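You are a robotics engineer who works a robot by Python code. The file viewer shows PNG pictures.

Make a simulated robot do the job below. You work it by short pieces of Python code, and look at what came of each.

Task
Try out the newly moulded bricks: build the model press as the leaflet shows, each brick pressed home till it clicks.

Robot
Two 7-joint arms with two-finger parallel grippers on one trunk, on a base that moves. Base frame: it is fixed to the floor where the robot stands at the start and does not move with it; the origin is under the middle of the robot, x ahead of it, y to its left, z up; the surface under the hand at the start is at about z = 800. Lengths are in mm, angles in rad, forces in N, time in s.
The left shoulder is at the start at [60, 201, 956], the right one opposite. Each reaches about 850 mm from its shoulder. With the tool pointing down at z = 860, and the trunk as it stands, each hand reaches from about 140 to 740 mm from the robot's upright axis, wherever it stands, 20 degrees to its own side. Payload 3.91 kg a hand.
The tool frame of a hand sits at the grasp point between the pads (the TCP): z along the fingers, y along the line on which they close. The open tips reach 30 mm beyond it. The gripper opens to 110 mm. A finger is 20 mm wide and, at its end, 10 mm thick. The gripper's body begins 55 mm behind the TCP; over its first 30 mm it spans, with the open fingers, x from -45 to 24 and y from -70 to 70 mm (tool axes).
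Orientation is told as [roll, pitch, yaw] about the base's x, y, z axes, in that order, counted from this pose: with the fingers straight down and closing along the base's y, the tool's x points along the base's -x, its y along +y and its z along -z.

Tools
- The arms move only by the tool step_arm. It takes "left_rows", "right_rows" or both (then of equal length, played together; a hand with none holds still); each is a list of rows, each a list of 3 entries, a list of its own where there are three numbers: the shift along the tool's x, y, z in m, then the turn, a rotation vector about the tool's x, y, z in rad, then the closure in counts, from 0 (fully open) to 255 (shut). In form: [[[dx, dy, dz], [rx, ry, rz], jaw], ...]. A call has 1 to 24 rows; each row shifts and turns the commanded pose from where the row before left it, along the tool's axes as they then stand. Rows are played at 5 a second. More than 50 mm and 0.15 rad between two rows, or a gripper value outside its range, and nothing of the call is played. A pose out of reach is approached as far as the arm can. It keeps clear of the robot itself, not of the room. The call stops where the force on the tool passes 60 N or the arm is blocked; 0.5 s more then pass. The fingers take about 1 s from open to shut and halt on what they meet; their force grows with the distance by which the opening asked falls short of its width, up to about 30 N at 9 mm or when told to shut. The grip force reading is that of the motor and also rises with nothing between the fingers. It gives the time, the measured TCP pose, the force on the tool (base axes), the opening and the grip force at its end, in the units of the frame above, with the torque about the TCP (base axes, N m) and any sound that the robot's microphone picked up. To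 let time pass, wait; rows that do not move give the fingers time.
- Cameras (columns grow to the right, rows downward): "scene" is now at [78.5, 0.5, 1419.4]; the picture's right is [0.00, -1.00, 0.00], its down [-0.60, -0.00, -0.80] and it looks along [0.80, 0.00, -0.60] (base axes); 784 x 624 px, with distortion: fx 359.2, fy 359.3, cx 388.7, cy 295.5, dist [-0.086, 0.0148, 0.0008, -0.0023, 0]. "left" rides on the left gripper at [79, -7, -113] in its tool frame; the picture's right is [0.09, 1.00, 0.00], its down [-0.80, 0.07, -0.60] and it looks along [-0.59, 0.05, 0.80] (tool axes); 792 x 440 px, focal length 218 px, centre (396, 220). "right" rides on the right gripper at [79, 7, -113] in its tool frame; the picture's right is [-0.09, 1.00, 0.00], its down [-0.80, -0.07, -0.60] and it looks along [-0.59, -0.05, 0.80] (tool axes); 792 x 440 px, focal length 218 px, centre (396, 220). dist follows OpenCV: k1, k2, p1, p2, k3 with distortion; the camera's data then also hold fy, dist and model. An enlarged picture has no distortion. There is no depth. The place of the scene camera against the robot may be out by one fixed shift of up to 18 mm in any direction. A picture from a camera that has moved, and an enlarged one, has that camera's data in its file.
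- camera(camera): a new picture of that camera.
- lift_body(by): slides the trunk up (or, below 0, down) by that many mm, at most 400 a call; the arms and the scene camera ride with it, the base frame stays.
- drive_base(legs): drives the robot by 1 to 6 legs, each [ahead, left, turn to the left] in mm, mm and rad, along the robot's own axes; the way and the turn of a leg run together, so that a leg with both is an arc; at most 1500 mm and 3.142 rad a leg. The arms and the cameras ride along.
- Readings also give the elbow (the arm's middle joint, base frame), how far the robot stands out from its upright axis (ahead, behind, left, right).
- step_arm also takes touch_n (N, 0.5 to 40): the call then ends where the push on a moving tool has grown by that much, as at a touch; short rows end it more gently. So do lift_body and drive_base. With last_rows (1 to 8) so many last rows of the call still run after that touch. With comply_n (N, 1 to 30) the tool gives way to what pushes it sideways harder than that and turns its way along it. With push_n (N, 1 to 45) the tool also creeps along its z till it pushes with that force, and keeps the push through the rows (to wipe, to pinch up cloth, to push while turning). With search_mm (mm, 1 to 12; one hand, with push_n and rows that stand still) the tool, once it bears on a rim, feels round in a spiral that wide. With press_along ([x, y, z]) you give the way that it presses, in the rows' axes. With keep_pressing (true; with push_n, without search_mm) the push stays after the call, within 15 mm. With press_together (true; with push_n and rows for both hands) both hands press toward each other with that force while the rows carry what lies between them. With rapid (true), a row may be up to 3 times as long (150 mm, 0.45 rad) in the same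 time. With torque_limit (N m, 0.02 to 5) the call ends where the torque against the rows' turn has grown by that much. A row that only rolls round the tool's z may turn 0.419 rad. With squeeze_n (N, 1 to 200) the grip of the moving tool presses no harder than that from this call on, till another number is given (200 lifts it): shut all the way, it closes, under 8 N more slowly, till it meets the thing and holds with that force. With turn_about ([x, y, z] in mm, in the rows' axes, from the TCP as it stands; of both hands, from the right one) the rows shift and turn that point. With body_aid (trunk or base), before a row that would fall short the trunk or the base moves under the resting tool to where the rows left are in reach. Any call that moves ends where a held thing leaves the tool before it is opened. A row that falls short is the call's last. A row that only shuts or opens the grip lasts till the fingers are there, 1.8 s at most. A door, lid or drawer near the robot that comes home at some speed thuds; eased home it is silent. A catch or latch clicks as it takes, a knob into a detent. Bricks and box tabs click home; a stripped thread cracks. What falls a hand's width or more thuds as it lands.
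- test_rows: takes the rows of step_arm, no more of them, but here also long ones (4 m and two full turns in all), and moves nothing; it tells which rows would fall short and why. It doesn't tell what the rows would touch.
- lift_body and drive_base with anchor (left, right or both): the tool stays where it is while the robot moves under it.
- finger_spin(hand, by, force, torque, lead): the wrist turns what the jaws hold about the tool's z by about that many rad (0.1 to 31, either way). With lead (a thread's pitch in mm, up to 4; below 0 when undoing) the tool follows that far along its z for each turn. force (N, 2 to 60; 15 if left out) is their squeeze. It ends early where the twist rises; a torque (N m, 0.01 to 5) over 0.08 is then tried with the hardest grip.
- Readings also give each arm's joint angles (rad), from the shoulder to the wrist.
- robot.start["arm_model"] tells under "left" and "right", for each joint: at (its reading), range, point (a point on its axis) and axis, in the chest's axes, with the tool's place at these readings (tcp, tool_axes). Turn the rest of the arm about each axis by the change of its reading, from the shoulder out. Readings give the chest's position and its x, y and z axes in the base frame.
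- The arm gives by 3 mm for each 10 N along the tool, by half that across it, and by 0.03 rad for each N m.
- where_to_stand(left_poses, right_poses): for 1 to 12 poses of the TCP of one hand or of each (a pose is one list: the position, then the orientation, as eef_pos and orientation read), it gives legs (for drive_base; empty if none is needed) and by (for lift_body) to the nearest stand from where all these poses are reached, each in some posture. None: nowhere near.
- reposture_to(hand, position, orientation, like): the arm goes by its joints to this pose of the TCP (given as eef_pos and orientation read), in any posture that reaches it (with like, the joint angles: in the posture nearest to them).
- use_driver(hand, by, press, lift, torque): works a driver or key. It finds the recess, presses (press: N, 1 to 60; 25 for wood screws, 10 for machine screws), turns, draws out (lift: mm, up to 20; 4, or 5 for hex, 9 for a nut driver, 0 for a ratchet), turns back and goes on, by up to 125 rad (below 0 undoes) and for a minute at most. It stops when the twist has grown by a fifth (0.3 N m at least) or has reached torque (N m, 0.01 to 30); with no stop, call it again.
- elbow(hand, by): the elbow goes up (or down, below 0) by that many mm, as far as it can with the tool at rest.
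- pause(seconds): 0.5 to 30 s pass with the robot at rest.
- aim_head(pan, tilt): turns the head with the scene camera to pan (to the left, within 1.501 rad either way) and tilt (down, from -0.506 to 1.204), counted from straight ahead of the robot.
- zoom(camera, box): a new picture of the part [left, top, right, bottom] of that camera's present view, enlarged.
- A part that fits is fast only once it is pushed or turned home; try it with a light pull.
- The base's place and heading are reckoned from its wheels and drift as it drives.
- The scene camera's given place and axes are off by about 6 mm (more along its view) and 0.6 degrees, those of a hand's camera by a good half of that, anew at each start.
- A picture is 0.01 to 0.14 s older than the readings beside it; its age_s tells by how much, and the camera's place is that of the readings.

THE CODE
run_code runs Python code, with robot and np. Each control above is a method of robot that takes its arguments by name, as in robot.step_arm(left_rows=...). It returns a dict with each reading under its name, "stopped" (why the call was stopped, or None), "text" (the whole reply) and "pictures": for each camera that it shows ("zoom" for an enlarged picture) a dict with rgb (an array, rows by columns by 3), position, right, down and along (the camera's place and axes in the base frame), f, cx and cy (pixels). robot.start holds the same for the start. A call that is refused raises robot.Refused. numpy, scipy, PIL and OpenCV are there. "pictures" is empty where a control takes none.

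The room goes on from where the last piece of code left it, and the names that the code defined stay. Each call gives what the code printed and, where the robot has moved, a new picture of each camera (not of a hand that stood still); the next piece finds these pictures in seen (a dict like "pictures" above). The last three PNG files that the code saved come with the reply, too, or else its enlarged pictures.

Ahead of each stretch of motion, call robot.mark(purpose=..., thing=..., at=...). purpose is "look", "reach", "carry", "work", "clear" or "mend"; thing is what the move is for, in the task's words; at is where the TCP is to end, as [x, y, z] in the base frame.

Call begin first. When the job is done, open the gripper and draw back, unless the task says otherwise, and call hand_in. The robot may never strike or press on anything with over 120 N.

Request:
begin()

```text
The code runs in /workdir/runs/start0.
t: 0.0
left_eef_pos: [445.4, 226.9, 991.7]
left_orientation: [-0.001, 0.002, 0.001]
left_contact_force: [1.3, -0.4, -0.3]
left_wrist_torque: [-0.02, 0.02, 0.02]
left_width: 110.0
left_grasp_force: 0.2
left_joint angles: [-0.152, 0.271, -0.003, 1.592, -0.354, 1.347, 0.241]
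left_elbow: [148.4, 302.6, 1264.4]
right_eef_pos: [412.1, -167.7, 1078.0]
right_orientation: [-0.001, 0.002, 0.001]
right_contact_force: [0.4, -0.2, 0.0]
right_wrist_torque: [0.04, 0.0, -0.01]
right_width: 110.0
right_grasp_force: 0.1
right_joint angles: [-0.264, 0.208, 0.154, 1.475, -0.351, 1.606, 0.429]
right_elbow: [125.2, -299.1, 1272.2]
trunk travel left (down, up): [-400.0, 190.0]
robot x, y, heading: [-2.5, 0.7, 0.004]
stands out: [492.0, 287.0, 368.0, 372.0]
chest position: [1.9, 0.1, 955.2]
chest axes: [[1.0, 0.0, -0.0016], [0.0, 1.0, -0.0001], [0.0016, 0.0001, 1.0]]
head pan, tilt: [0.003, 0.639]
at 0 s; pictures: scene, right, left
```

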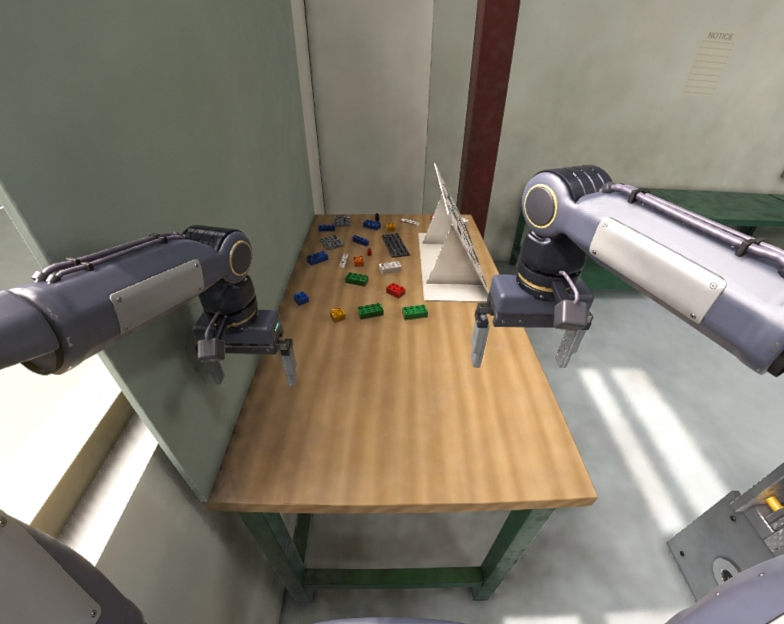

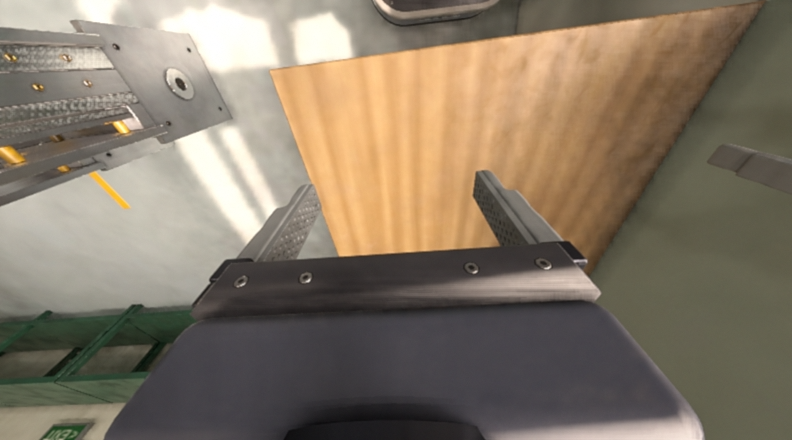

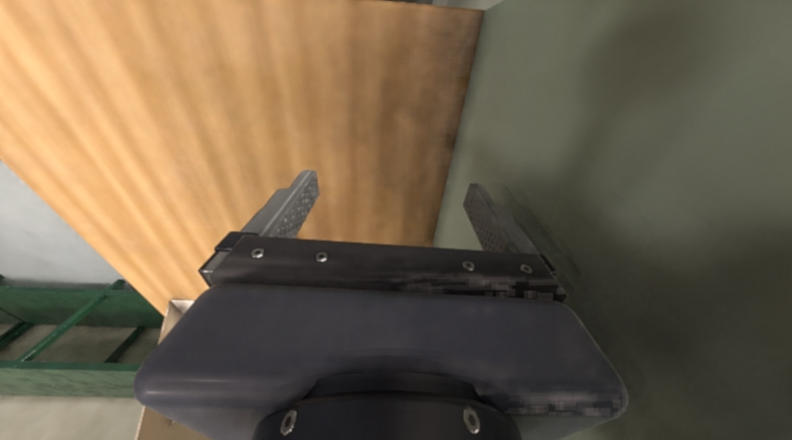

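```python
print(robot.start.keys())
print({k:(v if k!='rgb' else v.shape) for k,v in robot.start['pictures']['scene'].items()})
r=robot.zoom(camera='scene',box=[280,150,510,335])
print(r['text'])
r=robot.zoom(camera='scene',box=[290,200,430,330])
print(robot.start['arm_model'])
```

```text
dict_keys(['stopped', 'text', 't', 'left_eef_pos', 'left_orientation', 'left_contact_force', 'left_wrist_torque', 'left_width', 'left_grasp_force', 'left_joint angles', 'left_elbow', 'right_eef_pos', 'right_orientation', 'right_contact_force', 'right_wrist_torque', 'right_width', 'right_grasp_force', 'right_joint angles', 'right_elbow', 'trunk travel left (down, up)', 'robot x, y, heading', 'stands out', 'chest position', 'chest axes', 'head pan, tilt', 'pictures', 'arm_model'])
{'position': array([7.8500e+01, 5.0000e-01, 1.4194e+03]), 'right': array([ 3.1e-03, -1.0e+00,  1.0e-04]), 'down': array([-0.5977, -0.0019, -0.8017]), 'along': array([ 0.8017,  0.0024, -0.5977]), 'f': 359.2, 'cx': 388.7, 'cy': 295.5, 'fy': 359.3, 'dist': array([-0.086 ,  0.0148,  0.0008, -0.0023,  0.    ]), 'model': 'radial', 'age_s': 0.077, 'rgb': (624, 784, 3)}
3.33 times; it has an f, cx and cy of its own
{'left': {'at': [-0.15219, 0.26983, -0.00279, 1.59244, -0.35448, 1.34722, 0.24051], 'range': [[-2.25147, 2.25147], [-1.46608, 2.05949], [-2.56563, 2.56563], [0.03491, 2.6529], [-2.86234, 2.86234], [-2.00713, 2.00713], [-3.00197, 3.00197]], 'point': [[58.7, 146.1, -150.9], [58.5, 201.3, 0.3], [85.1, 231.0, 93.6], [147.1, 300.2, 311.2], [241.7, 277.0, 289.3], [442.7, 227.7, 242.7], [442.8, 227.7, 172.7]], 'axis': [[-0.0015, 0.3428, 0.9394], [0.1522, 0.9285, -0.3386], [-0.262, -0.2924, -0.9197], [0.1495, 0.9292, -0.338], [-0.9475, 0.2323, 0.2197], [0.2383, 0.9712, 0.0006], [-0.0022, 0.0, 1.0]], 'slides': [False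, False, False, False, False, False, False], 'tcp': [443.1, 227.7, 37.7], 'tool_axes': [[-1.0, 0.0, -0.0022], [0.0, 1.0, 0.0], [0.0022, 0.0, -1.0]]}, 'right': {'at': [-0.26302, 0.20717, 0.15376, 1.47568, -0.35099, 1.60553, 0.42918], 'range': [[-2.25147, 2.25147], [-1.46608, 2.05949], [-2.56563, 2.56563], [0.03491, 2.6529], [-2.86234, 2.86234], [-2.00713, 2.00713], [-3.00197, 3.00197]], 'point': [[58.7, -146.3, -150.9], [58.5, -201.5, 0.3], [78.5, -230.4, 95.4], [125.2, -298.0, 317.3], [215.9, -256.5, 321.0], [408.7, -168.3, 328.8], [408.8, -168.3, 258.8]], 'axis': [[0.0015, 0.343, -0.9394], [-0.2605, 0.907, 0.3308], [0.1972, -0.2854, 0.9379], [-0.4022, 0.8489, 0.3429], [0.9088, 0.4157, 0.0368], [-0.416, 0.9094, -0.0008], [0.0023, 0.0002, -1.0]], 'slides': [False, False, False, False, False, False, False], 'tcp': [409.2, -168.2, 123.8], 'tool_axes': [[-1.0, 0.0002, -0.0023], [0.0002, 1.0, 0.0002], [0.0023, 0.0002, -1.0]]}}
at 0 s; pictures: 002_zoom.png, 003_zoom.png
```

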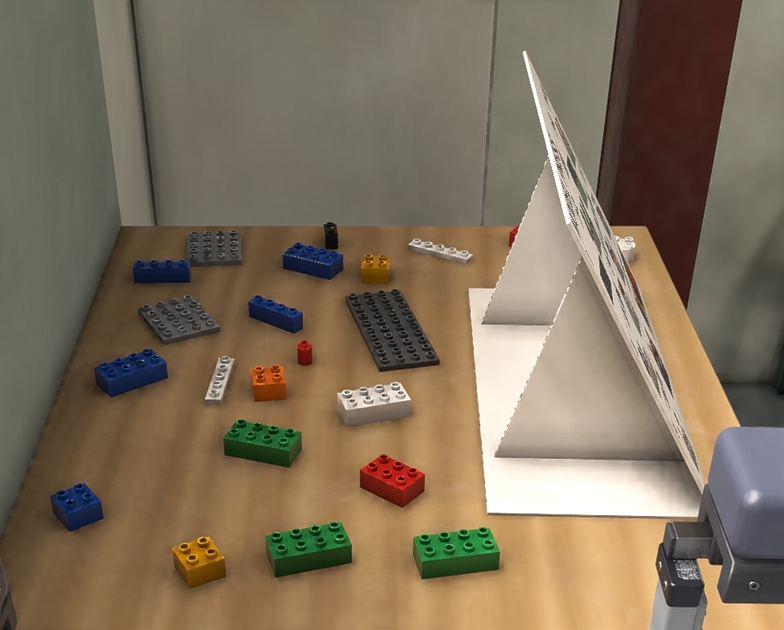

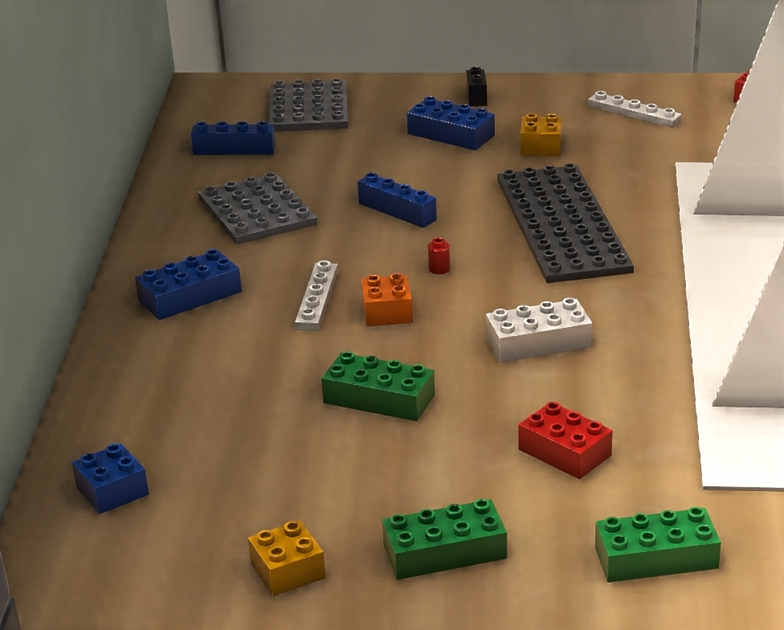

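```python
import cv2, numpy as np
from PIL import Image
def ray(p,u,v):
    if 'dist' in p and p.get('dist') is not None:
        K=np.array([[p['f'],0,p['cx']],[0,p.get('fy',p['f']),p['cy']],[0,0,1]])
        x,y=cv2.undistortPointsIter(np.array([[[u,v]]],float),K,np.array(p['dist'],float),None,None,(3,100,1e-9))[0,0]
    else:
        x=(u-p['cx'])/p['f']; y=(v-p['cy'])/p.get('fy',p['f'])
    d=np.array(p['along'])+x*np.array(p['right'])+y*np.array(p['down'])
    return d/np.linalg.norm(d)
def onz(p,u,v,z):
    d=ray(p,u,v); o=np.array(p['position'])
    return o+d*(z-o[2])/d[2]
def proj(p,P):
    P=np.atleast_2d(P)-np.array(p['position'])
    c=np.stack([P@p['right'],P@p['down'],P@p['along']],1)
    if 'dist' in p and p.get('dist') is not None:
        K=np.array([[p['f'],0,p['cx']],[0,p.get('fy',p['f']),p['cy']],[0,0,1]])
        return cv2.projectPoints(c,np.zeros(3),np.zeros(3),K,np.array(p['dist'],float))[0][:,0]
    return np.stack([p['cx']+p['f']*c[:,0]/c[:,2],p['cy']+p.get('fy',p['f'])*c[:,1]/c[:,2]],1)
s0=robot.start['pictures']['scene']
for n,uv in dict(nl=(210,502),nr=(597,497),fl=(316,215),fr=(471,214),leaf1=(424,299),leaf2=(419,234),leaf3=(487,300),green=(414,314),yel=(338,316),blue=(301,300),grey=(342,221)).items():
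    print(n,onz(s0,*uv,800).round())
for n,uv in dict(thing=(668,541),thing2=(733,491),leg=(482,600),post=(490,262)).items():
    print(n,onz(s0,*uv,0).round())
robot.mark(purpose='look',thing='floor beside the table',at=[412,-168,1078])
r=robot.aim_head(pan=-0.9,tilt=0.8)
print(r['text'])
```

```text
nl [331. 299. 800.]
nr [ 337. -354.  800.]
fl [1470.  307.  800.]
fr [1485. -342.  800.]
leaf1 [893. -98. 800.]
leaf2 [1297. -110.  800.]
leaf3 [ 889. -278.  800.]
green [826. -66. 800.]
yel [817. 139. 800.]
blue [887. 253. 800.]
grey [1410.  192.  800.]
thing [  501. -1014.    -0.]
thing2 [  662. -1401.     0.]
leg [ 359. -299.    0.]
post [2413. -767.    0.]
t: 1.6
left_eef_pos: [445.4, 226.9, 992.0]
left_orientation: [-0.001, 0.002, 0.001]
left_contact_force: [-0.4, -0.3, -0.3]
left_wrist_torque: [-0.02, 0.04, -0.01]
left_width: 110.0
left_grasp_force: 0.1
left_joint angles: [-0.152, 0.271, -0.003, 1.592, -0.354, 1.349, 0.239]
left_elbow: [148.4, 302.6, 1264.4]
right_eef_pos: [412.2, -167.6, 1078.4]
right_orientation: [-0.001, 0.002, 0.001]
right_contact_force: [1.1, -0.4, 0.2]
right_wrist_torque: [0.02, 0.03, -0.05]
right_width: 110.0
right_grasp_force: 0.1
right_joint angles: [-0.264, 0.208, 0.154, 1.473, -0.351, 1.607, 0.429]
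right_elbow: [125.2, -299.1, 1272.2]
trunk travel left (down, up): [-400.0, 190.0]
robot x, y, heading: [-2.5, 0.7, 0.004]
stands out: [492.0, 287.0, 368.0, 372.0]
chest position: [1.9, 0.1, 955.2]
chest axes: [[1.0, 0.0, -0.0016], [0.0, 1.0, -0.0001], [0.0016, 0.0001, 1.0]]
head pan, tilt: [-0.899, 0.798]
at 2 s; pictures: scene
```

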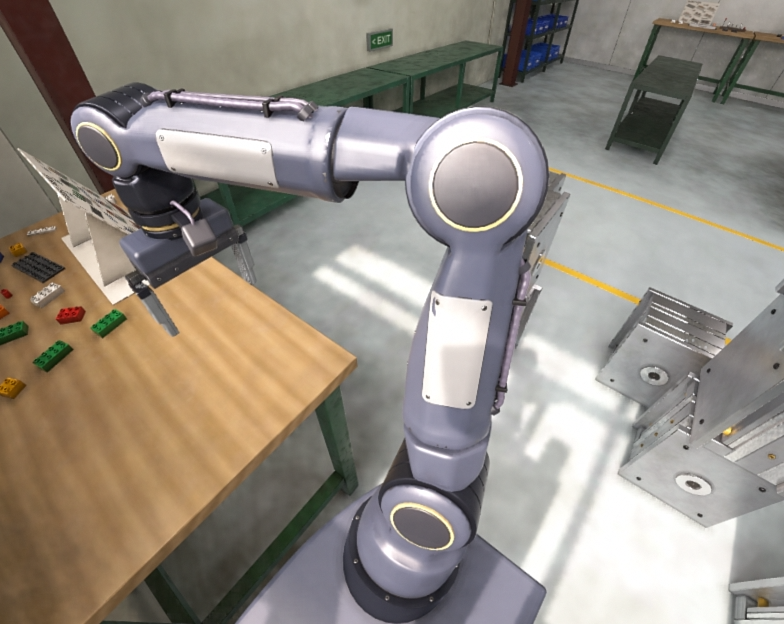

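```python
s1=seen['scene']
for n,uv in dict(a=(620,474),b=(706,526),c=(597,378),d=(640,406),e=(735,600),base=(546,590),base2=(476,535),leg=(350,492),f=(515,330),g=(525,340)).items():
    print(n,onz(s1,*uv,0).round(), onz(s1,*uv,300).round())
for n,uv in dict(thing=(668,541),thing2=(733,491),t3=(690,597)).items():
    print(n,onz(s0,*uv,0).round(),onz(s0,*uv,300).round())
rr=robot.start['pictures']['right']
for n,uv in dict(c1=(232,118),c2=(190,35),c3=(160,142),c4=(74,20), c5=(100,165)).items():
    print(n,onz(rr,*uv,0).round(),onz(rr,*uv,300).round())
r=robot.zoom(camera='scene',box=[480,140,784,624])
r=robot.zoom(camera='right',box=[0,0,300,220])
```

```text
a [-406. -954.    0.] [-312. -767.  300.]
b [-724. -958.    0.] [-563. -769.  300.]
c [ -197. -1331.     0.] [ -148. -1063.   300.]
d [ -401. -1306.     0.] [ -308. -1043.   300.]
e [-836. -778.    0.] [-650. -628.  300.]
base [-317. -442.    0.] [-243. -364.  300.]
base2 [ -57. -445.    0.] [ -38. -366.  300.]
leg [ 373. -284.    0.] [ 301. -240.  300.]
f [  231. -1354.     0.] [  189. -1081.   300.]
g [  164. -1327.     0.] [  136. -1059.   300.]
thing [  501. -1014.    -0.] [ 412. -799.  300.]
thing2 [  662. -1401.     0.] [  539. -1105.   300.]
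t3 [ 333. -993.    0.] [ 280. -783.  300.]
c1 [  499. -1008.     0.] [ 457. -795.  300.]
c2 [  177. -1012.     0.] [ 217. -798.  300.]
c3 [  580. -1458.     0.] [  517. -1131.   300.]
c4 [   92. -1451.     0.] [  153. -1126.   300.]
c5 [  671. -1895.     0.] [  586. -1458.   300.]
at 2 s; pictures: 006_zoom.png, 007_zoom.png
```

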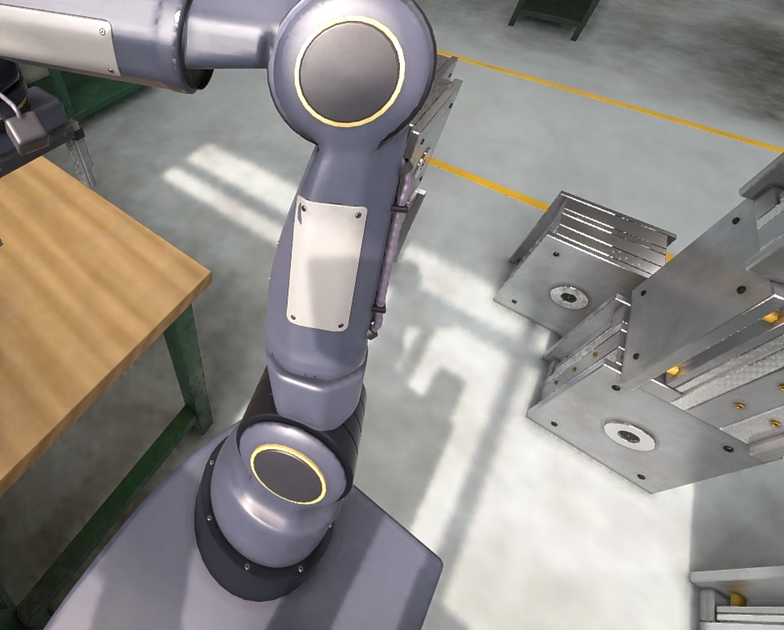

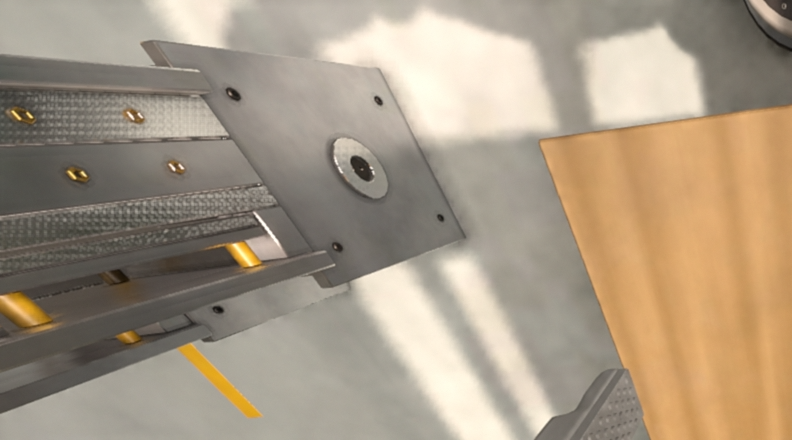

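```python
def onplane(p,u,v,ax,val):
    d=ray(p,u,v); o=np.array(p['position'])
    return o+d*(val-o[ax])/d[ax]
for n,uv in dict(c3=(160,142),c4=(74,20)).items():
    print(n,onplane(rr,*uv,1,-1010).round())
for n,uv in dict(top_near=(447,215),top_far=(435,165)).items():
    print(n,onplane(s0,*uv,0,892).round(),onplane(s0,*uv,0,1297).round())
for uv in [(375,5),(390,22),(440,23),(490,10)]:
    print(uv,[onz(rr,*uv,z).round() for z in (100,300)])
r=robot.zoom(camera='right',box=[330,0,570,133])
r=robot.zoom(camera='left',box=[330,0,570,133])
r=robot.zoom(camera='right',box=[0,220,400,440])
```

```text
c3 [  494. -1010.   411.]
c4 [  175. -1010.   407.]
top_near [ 892. -139. 1058.] [1297. -209.  878.]
top_far [ 892. -101. 1179.] [1297. -152. 1059.]
(375, 5) [array([ 170., -224.,  100.]), array([ 200., -213.,  300.])]
(390, 22) [array([ 220., -175.,  100.]), array([ 241., -173.,  300.])]
(440, 23) [array([239.,  11., 100.]), array([257., -21., 300.])]
(490, 10) [array([220., 191., 100.]), array([241., 126., 300.])]
at 2 s; pictures: 008_zoom.png, 009_zoom.png, 010_zoom.png
```

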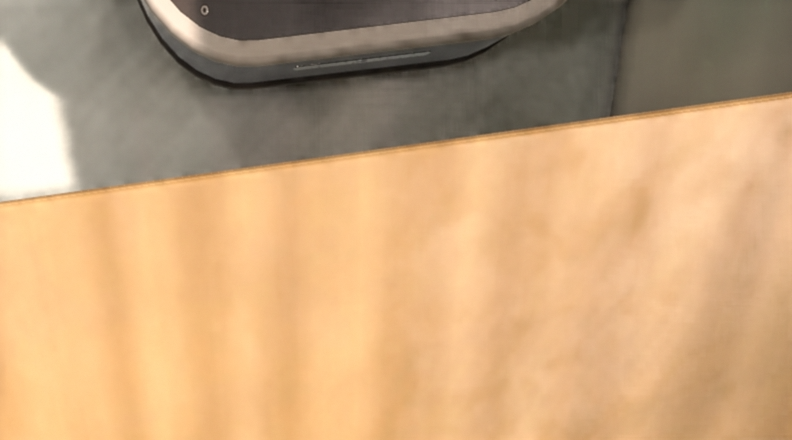

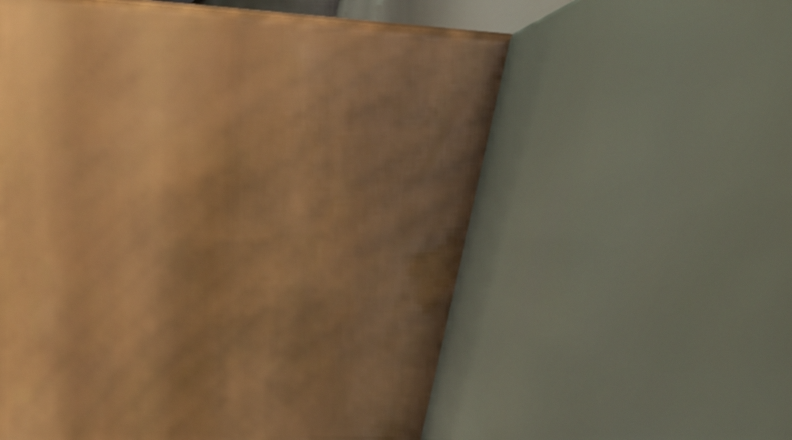

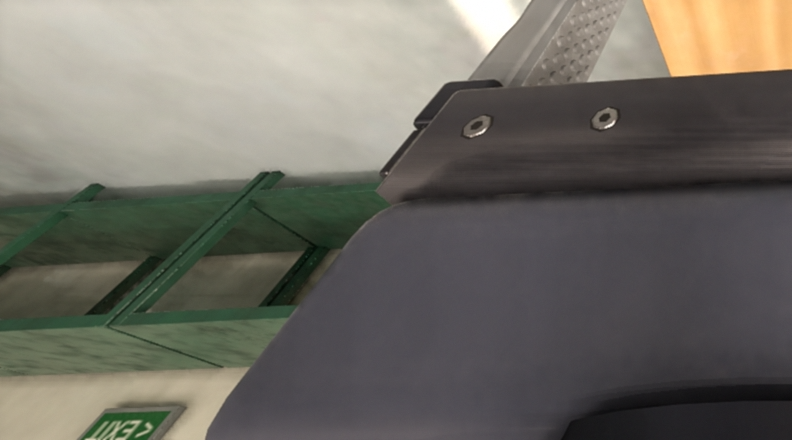

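```python
for uv in [(566,175),(570,193),(545,258),(543,289),(522,345),(535,257)]:
    print(uv,[onplane(s1,*uv,1,y).round() for y in (-1010,-1300)], onplane(s1,*uv,0,190).round())
for uv in [(0,27),(0,48),(0,160),(0,198),(105,168),(80,30)]:
    print(uv,[onplane(rr,*uv,1,y).round() for y in (-1010,)],onplane(rr,*uv,0,500).round())
r=robot.zoom(camera='scene',box=[480,150,640,360])
r=robot.zoom(camera='right',box=[0,0,240,220])
```

```text
(566, 175) [array([  198., -1010.,   986.]), array([  250., -1300.,   856.])] [ 190. -964. 1007.]
(570, 193) [array([  173., -1010.,   944.]), array([  217., -1300.,   801.])] [  190. -1121.   889.]
(545, 258) [array([  173., -1010.,   725.]), array([  217., -1300.,   514.])] [  190. -1120.   645.]
(543, 289) [array([  144., -1010.,   612.]), array([  178., -1300.,   366.])] [  190. -1397.   284.]
(522, 345) [array([  133., -1010.,   323.]), array([  164., -1300.,   -13.])] [  190. -1538.  -288.]
(535, 257) [array([  202., -1010.,   713.]), array([  255., -1300.,   499.])] [ 190. -943.  763.]
(0, 27) [array([  203., -1010.,   564.])] [ 500.  926. 1994.]
(0, 48) [array([  240., -1010.,   594.])] [ 500. 1353. 2258.]
(0, 160) [array([  431., -1010.,   746.])] [  500. -1610.   431.]
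(0, 198) [array([  494., -1010.,   796.])] [  500. -1041.   781.]
(105, 168) [array([  509., -1010.,   604.])] [ 500. -965.  635.]
(80, 30) [array([  195., -1010.,   410.])] [ 500.  865. 2137.]
at 2 s; pictures: 011_zoom.png, 012_zoom.png
```

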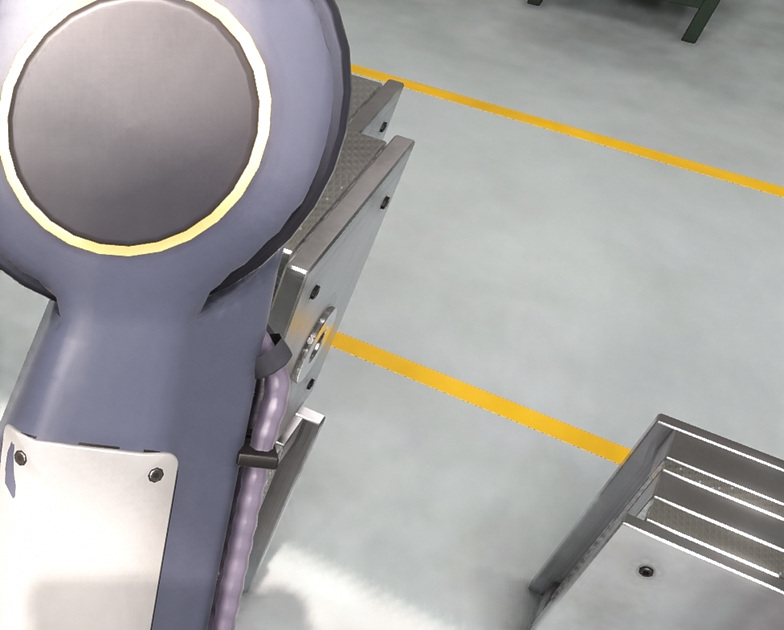

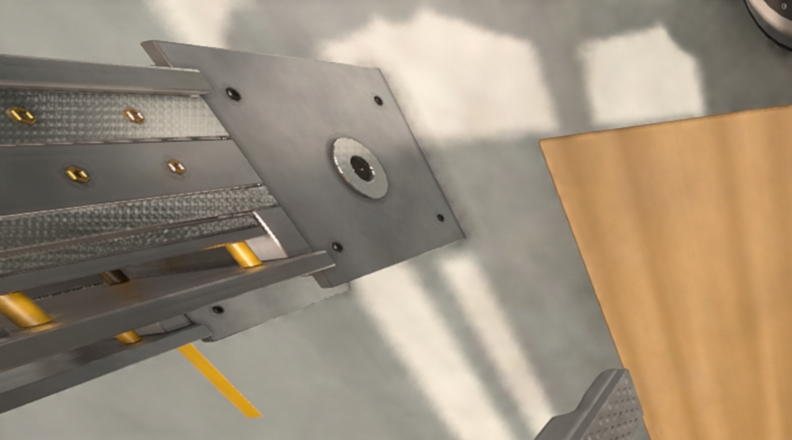

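```python
robot.mark(purpose='reach',thing='long side of the table, in front of the leaflet',at=[412,-835,1078])
r=robot.aim_head(pan=0.0,tilt=0.8)
r=robot.drive_base(legs=[[0,-668,0]])
print(r['text'])
```

```text
t: 7.0
left_eef_pos: [449.3, -425.1, 993.0]
left_orientation: [0.0, 0.002, 0.016]
left_contact_force: [-1.1, 0.9, 0.3]
left_wrist_torque: [0.0, -0.02, -0.03]
left_width: 110.0
left_grasp_force: 0.0
left_joint angles: [-0.152, 0.271, -0.003, 1.592, -0.354, 1.347, 0.241]
left_elbow: [154.8, -359.8, 1264.3]
right_eef_pos: [423.1, -822.0, 1078.2]
right_orientation: [-0.001, -0.001, 0.014]
right_contact_force: [-0.2, 0.3, 0.7]
right_wrist_torque: [-0.01, 0.01, 0.05]
right_width: 110.0
right_grasp_force: 0.1
right_joint angles: [-0.262, 0.208, 0.154, 1.475, -0.351, 1.606, 0.429]
right_elbow: [142.4, -956.1, 1272.7]
trunk travel left (down, up): [-400.0, 190.0]
robot x, y, heading: [8.2, -657.0, 0.013]
stands out: [492.0, 287.0, 368.0, 372.0]
chest position: [10.3, -660.8, 956.1]
chest axes: [[0.9999, 0.0157, -0.0016], [-0.0157, 0.9999, -0.0005], [0.0016, 0.0005, 1.0]]
head pan, tilt: [0.0, 0.798]
at 7 s; pictures: scene, right, left
```

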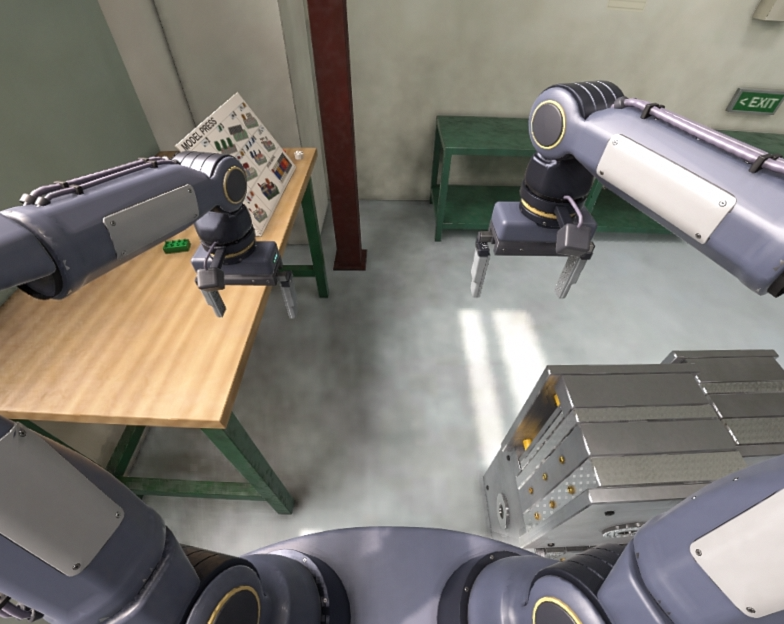

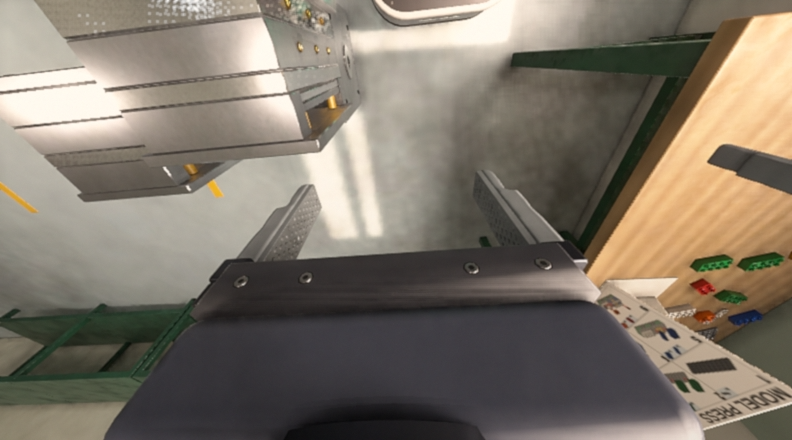

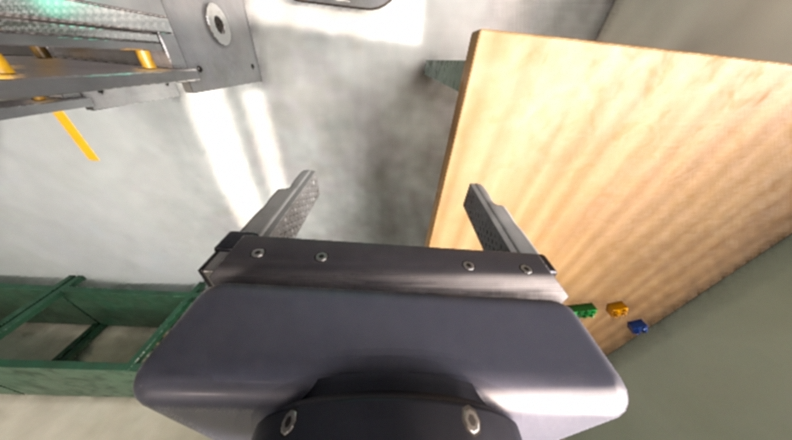

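```python
s2=seen['scene']
print(s2['position'])
for n,uv,z in [('corner',(224,424),800),('far',(316,149),800),('leg',(292,513),0),('farleg',(328,297),0),('mould',(484,478),0),('mouldtop',(549,366),800),('mouldtop2',(590,492),800),('post',(366,270),0),('post2',(334,270),0),('bench',(437,240),0)]:
    print(n,onz(s2,*uv,z).round())
r=robot.zoom(camera='scene',box=[160,85,320,240])
r=robot.zoom(camera='right',box=[580,240,792,440])
```

```text
[  78.2 -658.9 1403.2]
corner [ 343. -364.  800.]
far [1477. -347.  800.]
leg [ 374. -317.    0.]
farleg [1426. -308.    0.]
mould [  502. -1008.     0.]
mouldtop [ 473. -975.  800.]
mouldtop2 [ 236. -977.  800.]
post [1649. -502.    0.]
post2 [1646. -314.    0.]
bench [1947. -941.    0.]
at 7 s; pictures: 016_zoom.png, 017_zoom.png
```

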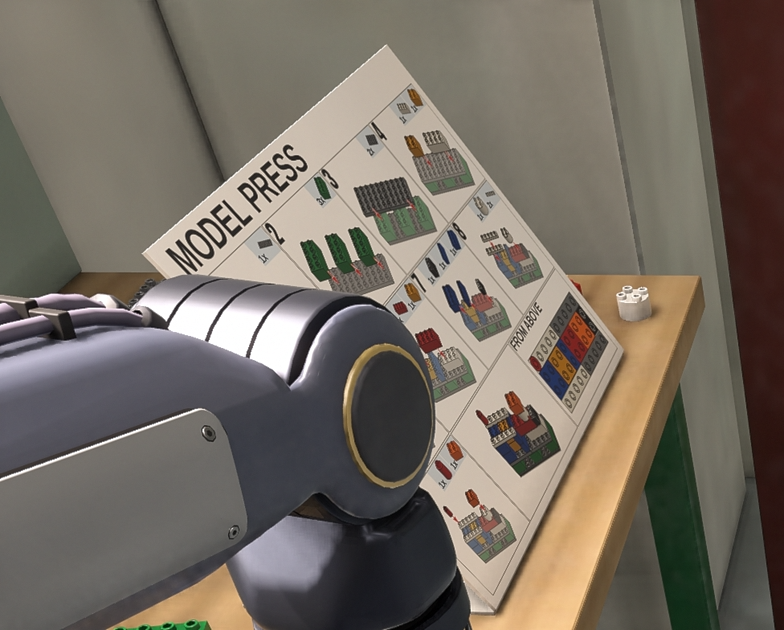

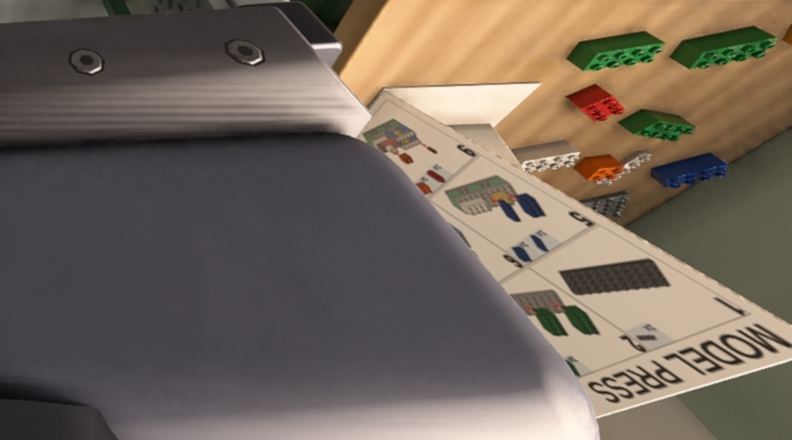

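```python
def leg_for(d_world,heading,turn):
    c,s=np.cos(heading+turn/2),np.sin(heading+turn/2)
    k=1.0 if abs(turn)<1e-6 else (turn/2)/np.sin(turn/2)
    return [float(k*(c*d_world[0]+s*d_world[1])),float(k*(-s*d_world[0]+c*d_world[1])),float(turn)]
l1=[870,-15,0]
l2=leg_for([190,-130],0.014,np.pi/2-0.014)
print(l2)
robot.mark(purpose='reach',thing='stand in front of the leaflet',at=[1235,-380,1078])
r=robot.drive_base(legs=[l1,l2])
print(r['text'])
```

```text
[45.27719497993793, -251.17258164520425, 1.5567963267948965]
t: 15.4
left_eef_pos: [830.0, -349.8, 990.9]
left_orientation: [0.0, 0.001, 1.617]
left_contact_force: [-0.5, -0.2, 1.0]
left_wrist_torque: [0.02, 0.02, 0.01]
left_width: 110.0
left_grasp_force: 0.1
left_joint angles: [-0.152, 0.271, -0.003, 1.592, -0.354, 1.347, 0.241]
left_elbow: [772.1, -651.5, 1267.9]
right_eef_pos: [1227.7, -363.9, 1078.3]
right_orientation: [-0.001, 0.003, 1.619]
right_contact_force: [-0.1, -0.2, 0.5]
right_wrist_torque: [0.02, 0.0, -0.02]
right_width: 110.0
right_grasp_force: 0.0
right_joint angles: [-0.264, 0.208, 0.154, 1.475, -0.351, 1.606, 0.429]
right_elbow: [1369.1, -643.6, 1274.6]
trunk travel left (down, up): [-400.0, 190.0]
robot x, y, heading: [1080.8, -783.3, 1.62]
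stands out: [491.0, 287.0, 368.0, 372.0]
chest position: [1077.5, -783.1, 955.4]
chest axes: [[-0.048, 0.9988, -0.0014], [-0.9988, -0.048, -0.0001], [-0.0002, 0.0014, 1.0]]
head pan, tilt: [0.0, 0.798]
cut short: leg 2
at 15 s; pictures: scene, right, left
```

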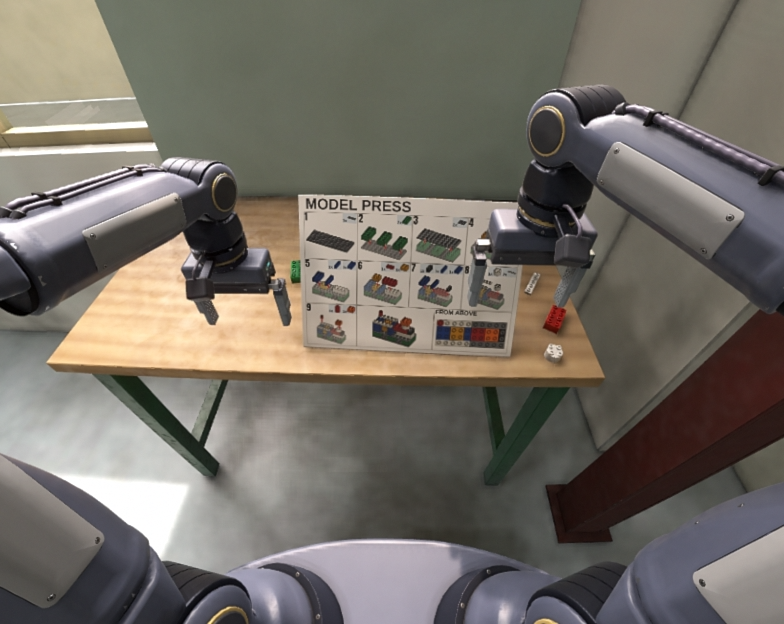

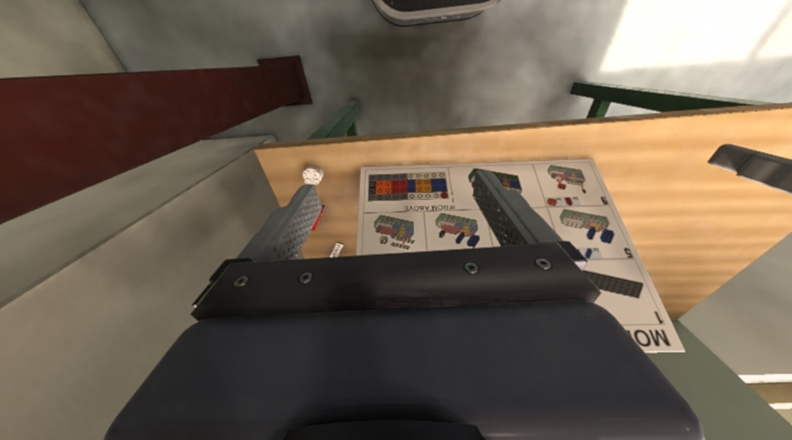

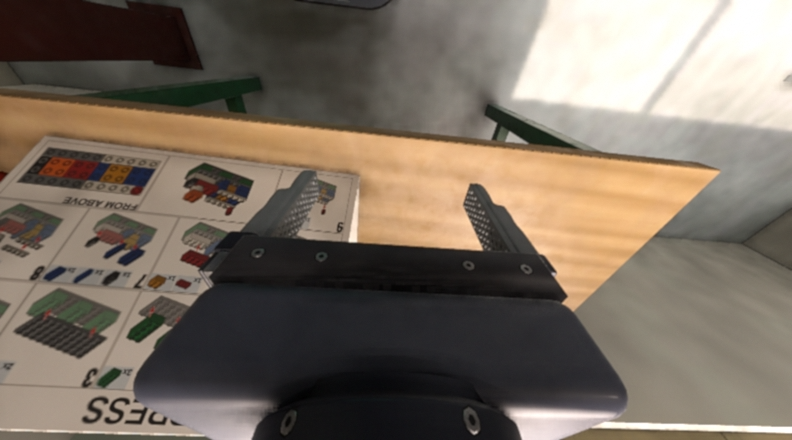

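```python
print(r['stopped'])
s3=seen['scene']
z1=robot.zoom(camera='scene',box=[296,190,426,295])
z2=robot.zoom(camera='scene',box=[395,195,525,300])
z3=robot.zoom(camera='scene',box=[296,255,426,360])
```

```text
None
at 15 s; pictures: 020_zoom.png, 021_zoom.png, 022_zoom.png
```

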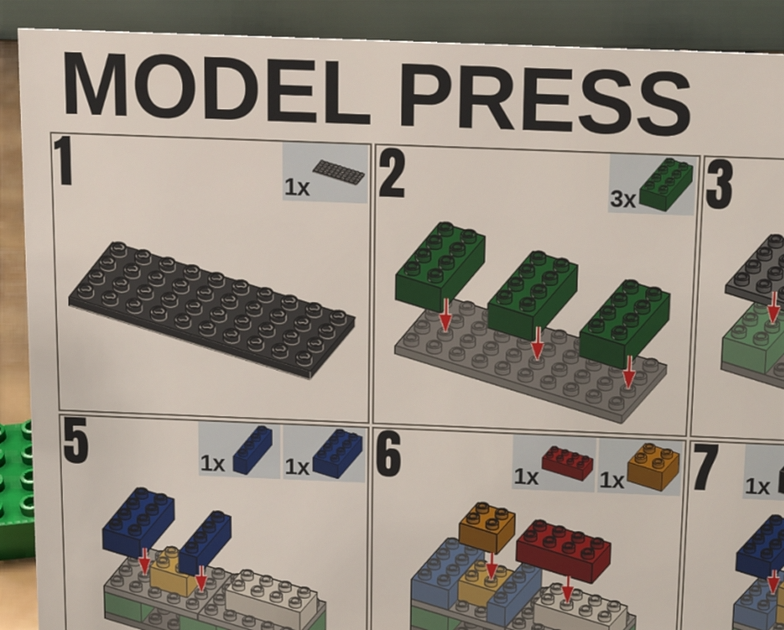

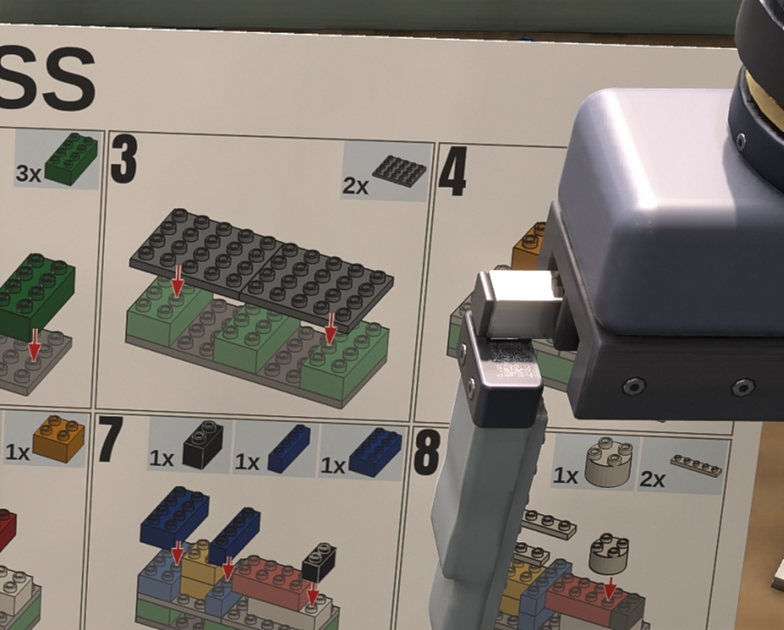

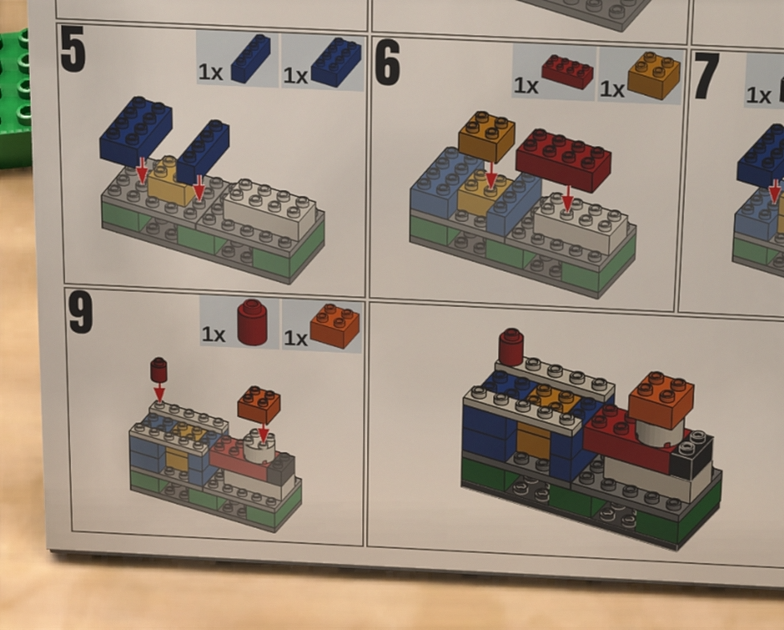

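```python
z4=robot.zoom(camera='scene',box=[395,255,525,360])
z5=robot.zoom(camera='right',box=[350,160,490,260])
z6=robot.zoom(camera='scene',box=[480,260,610,370])
```

```text
at 15 s; pictures: 023_zoom.png, 024_zoom.png, 025_zoom.png
```

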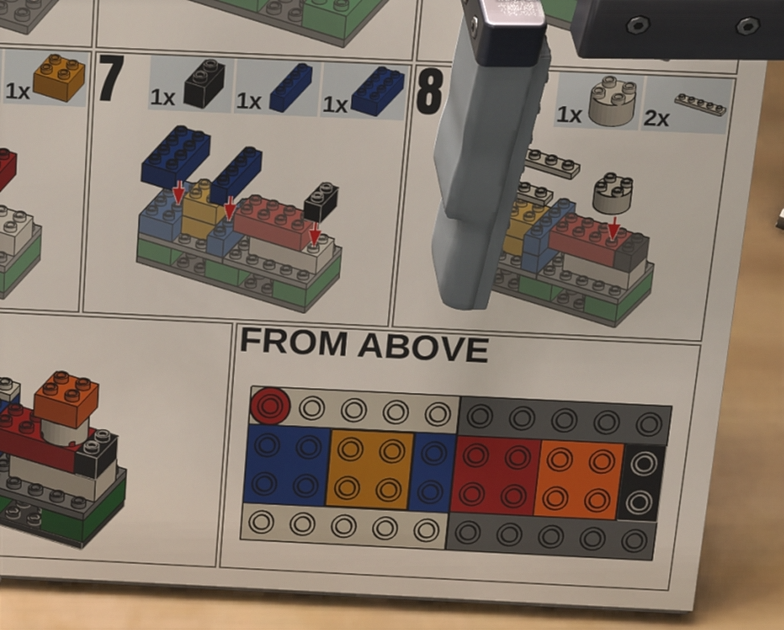

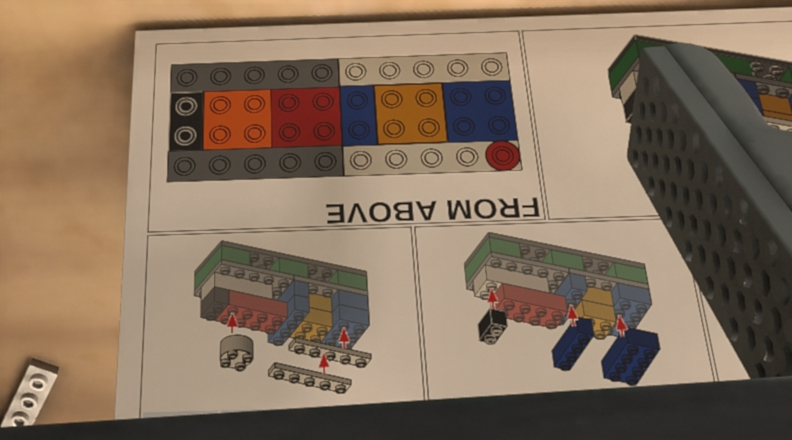

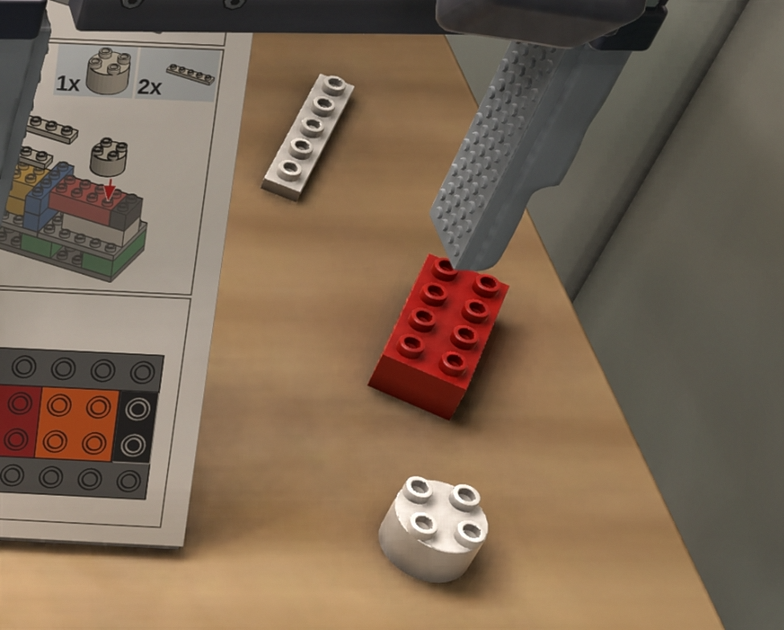

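```python
import os,glob
print(sorted(os.listdir('.')))
im=Image.open('003_zoom.png'); print(im.info)
for n,uv in dict(nl=(48,363),nr=(604,378),leafL=(304,346),leafR=(511,355),fl=(238,197),redb=(553,318),whr=(554,352)).items():
    print(n,onz(s3,*uv,800).round())
print(s3['position'],s3['along'])
```

```text
['.link', '.mark', '.new', '.shown', 'now.json', 'pics', 'printed.txt']
Traceback (most recent call last):
  File "code11", line 3, in <module>
    im=Image.open('003_zoom.png'); print(im.info)
FileNotFoundError: [Errno 2] No such file or directory: '003_zoom.png'
at 15 s; pictures: none, as the robot has not moved
```

```python
print(sorted(os.listdir('pics')))
im=Image.open('pics/003_zoom.png'); print(im.info)
for n,uv in dict(nl=(48,363),nr=(604,378),leafL=(304,346),leafR=(511,355),fl=(238,197),redb=(553,318),whr=(554,352)).items():
    print(n,onz(s3,*uv,800).round())
print(s3['position'],s3['along'])
```

```text
['000_left.json', '000_left.png', '000_right.json', '000_right.png', '000_scene.json', '000_scene.png', '001_left.json', '001_left.png', '001_right.json', '001_right.png', '001_scene.json', '001_scene.png', '002_zoom.json', '002_zoom.png', '003_zoom.json', '003_zoom.png', '005_left.json', '005_left.png', '005_right.json', '005_right.png', '005_scene.json', '005_scene.png', '006_zoom.json', '006_zoom.png', '007_zoom.json', '007_zoom.png', '008_zoom.json', '008_zoom.png', '009_zoom.json', '009_zoom.png', '010_zoom.json', '010_zoom.png', '011_zoom.json', '011_zoom.png', '012_zoom.json', '012_zoom.png', '015_left.json', '015_left.png', '015_right.json', '015_right.png', '015_scene.json', '015_scene.png', '016_zoom.json', '016_zoom.png', '017_zoom.json', '017_zoom.png', '019_left.json', '019_left.png', '019_right.json', '019_right.png', '019_scene.json',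 '019_scene.png', '020_zoom.json', '020_zoom.png', '021_zoom.json', '021_zoom.png', '022_zoom.json', '022_zoom.png', '023_zoom.json', '023_zoom.png', '024_zoom.json', '024_zoom.png', '025_zoom.json', '025_zoom.png']
{}
nl [ 341. -361.  800.]
nr [1484. -335.  800.]
leafL [ 879. -283.  800.]
leafR [1305. -286.  800.]
fl [532. 298. 800.]
redb [1420. -181.  800.]
whr [1397. -275.  800.]
[1075.2 -714.8 1403.2] [-0.0335  0.6964 -0.7168]
at 15 s; pictures: none, as the robot has not moved
```

```python
import json
def loadpic(name):
    p=json.load(open(f'pics/{name}.json'))
    p={k:(np.array(v) if isinstance(v,list) else v) for k,v in p.items()}
    p['rgb']=np.array(Image.open(f'pics/{name}.png').convert('RGB'))
    return p
p3=loadpic('003_zoom'); print({k:v for k,v in p3.items() if k!='rgb'})
im=Image.fromarray(p3['rgb']); 
im.crop((120,50,700,340)).resize((1740,870),Image.LANCZOS).save('a.png')
im.crop((60,280,730,610)).resize((1675,825),Image.LANCZOS).save('b.png')
```

```text
{'position': array([7.8500e+01, 5.0000e-01, 1.4194e+03]), 'right': array([ 3.1e-03, -1.0e+00,  1.0e-04]), 'down': array([-0.5977, -0.0019, -0.8017]), 'along': array([ 0.8017,  0.0024, -0.5977]), 'f': 1723.6, 'cx': 531.4, 'cy': 463.5, 'age_s': 0.077}
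at 15 s; pictures: a.png, b.png
```

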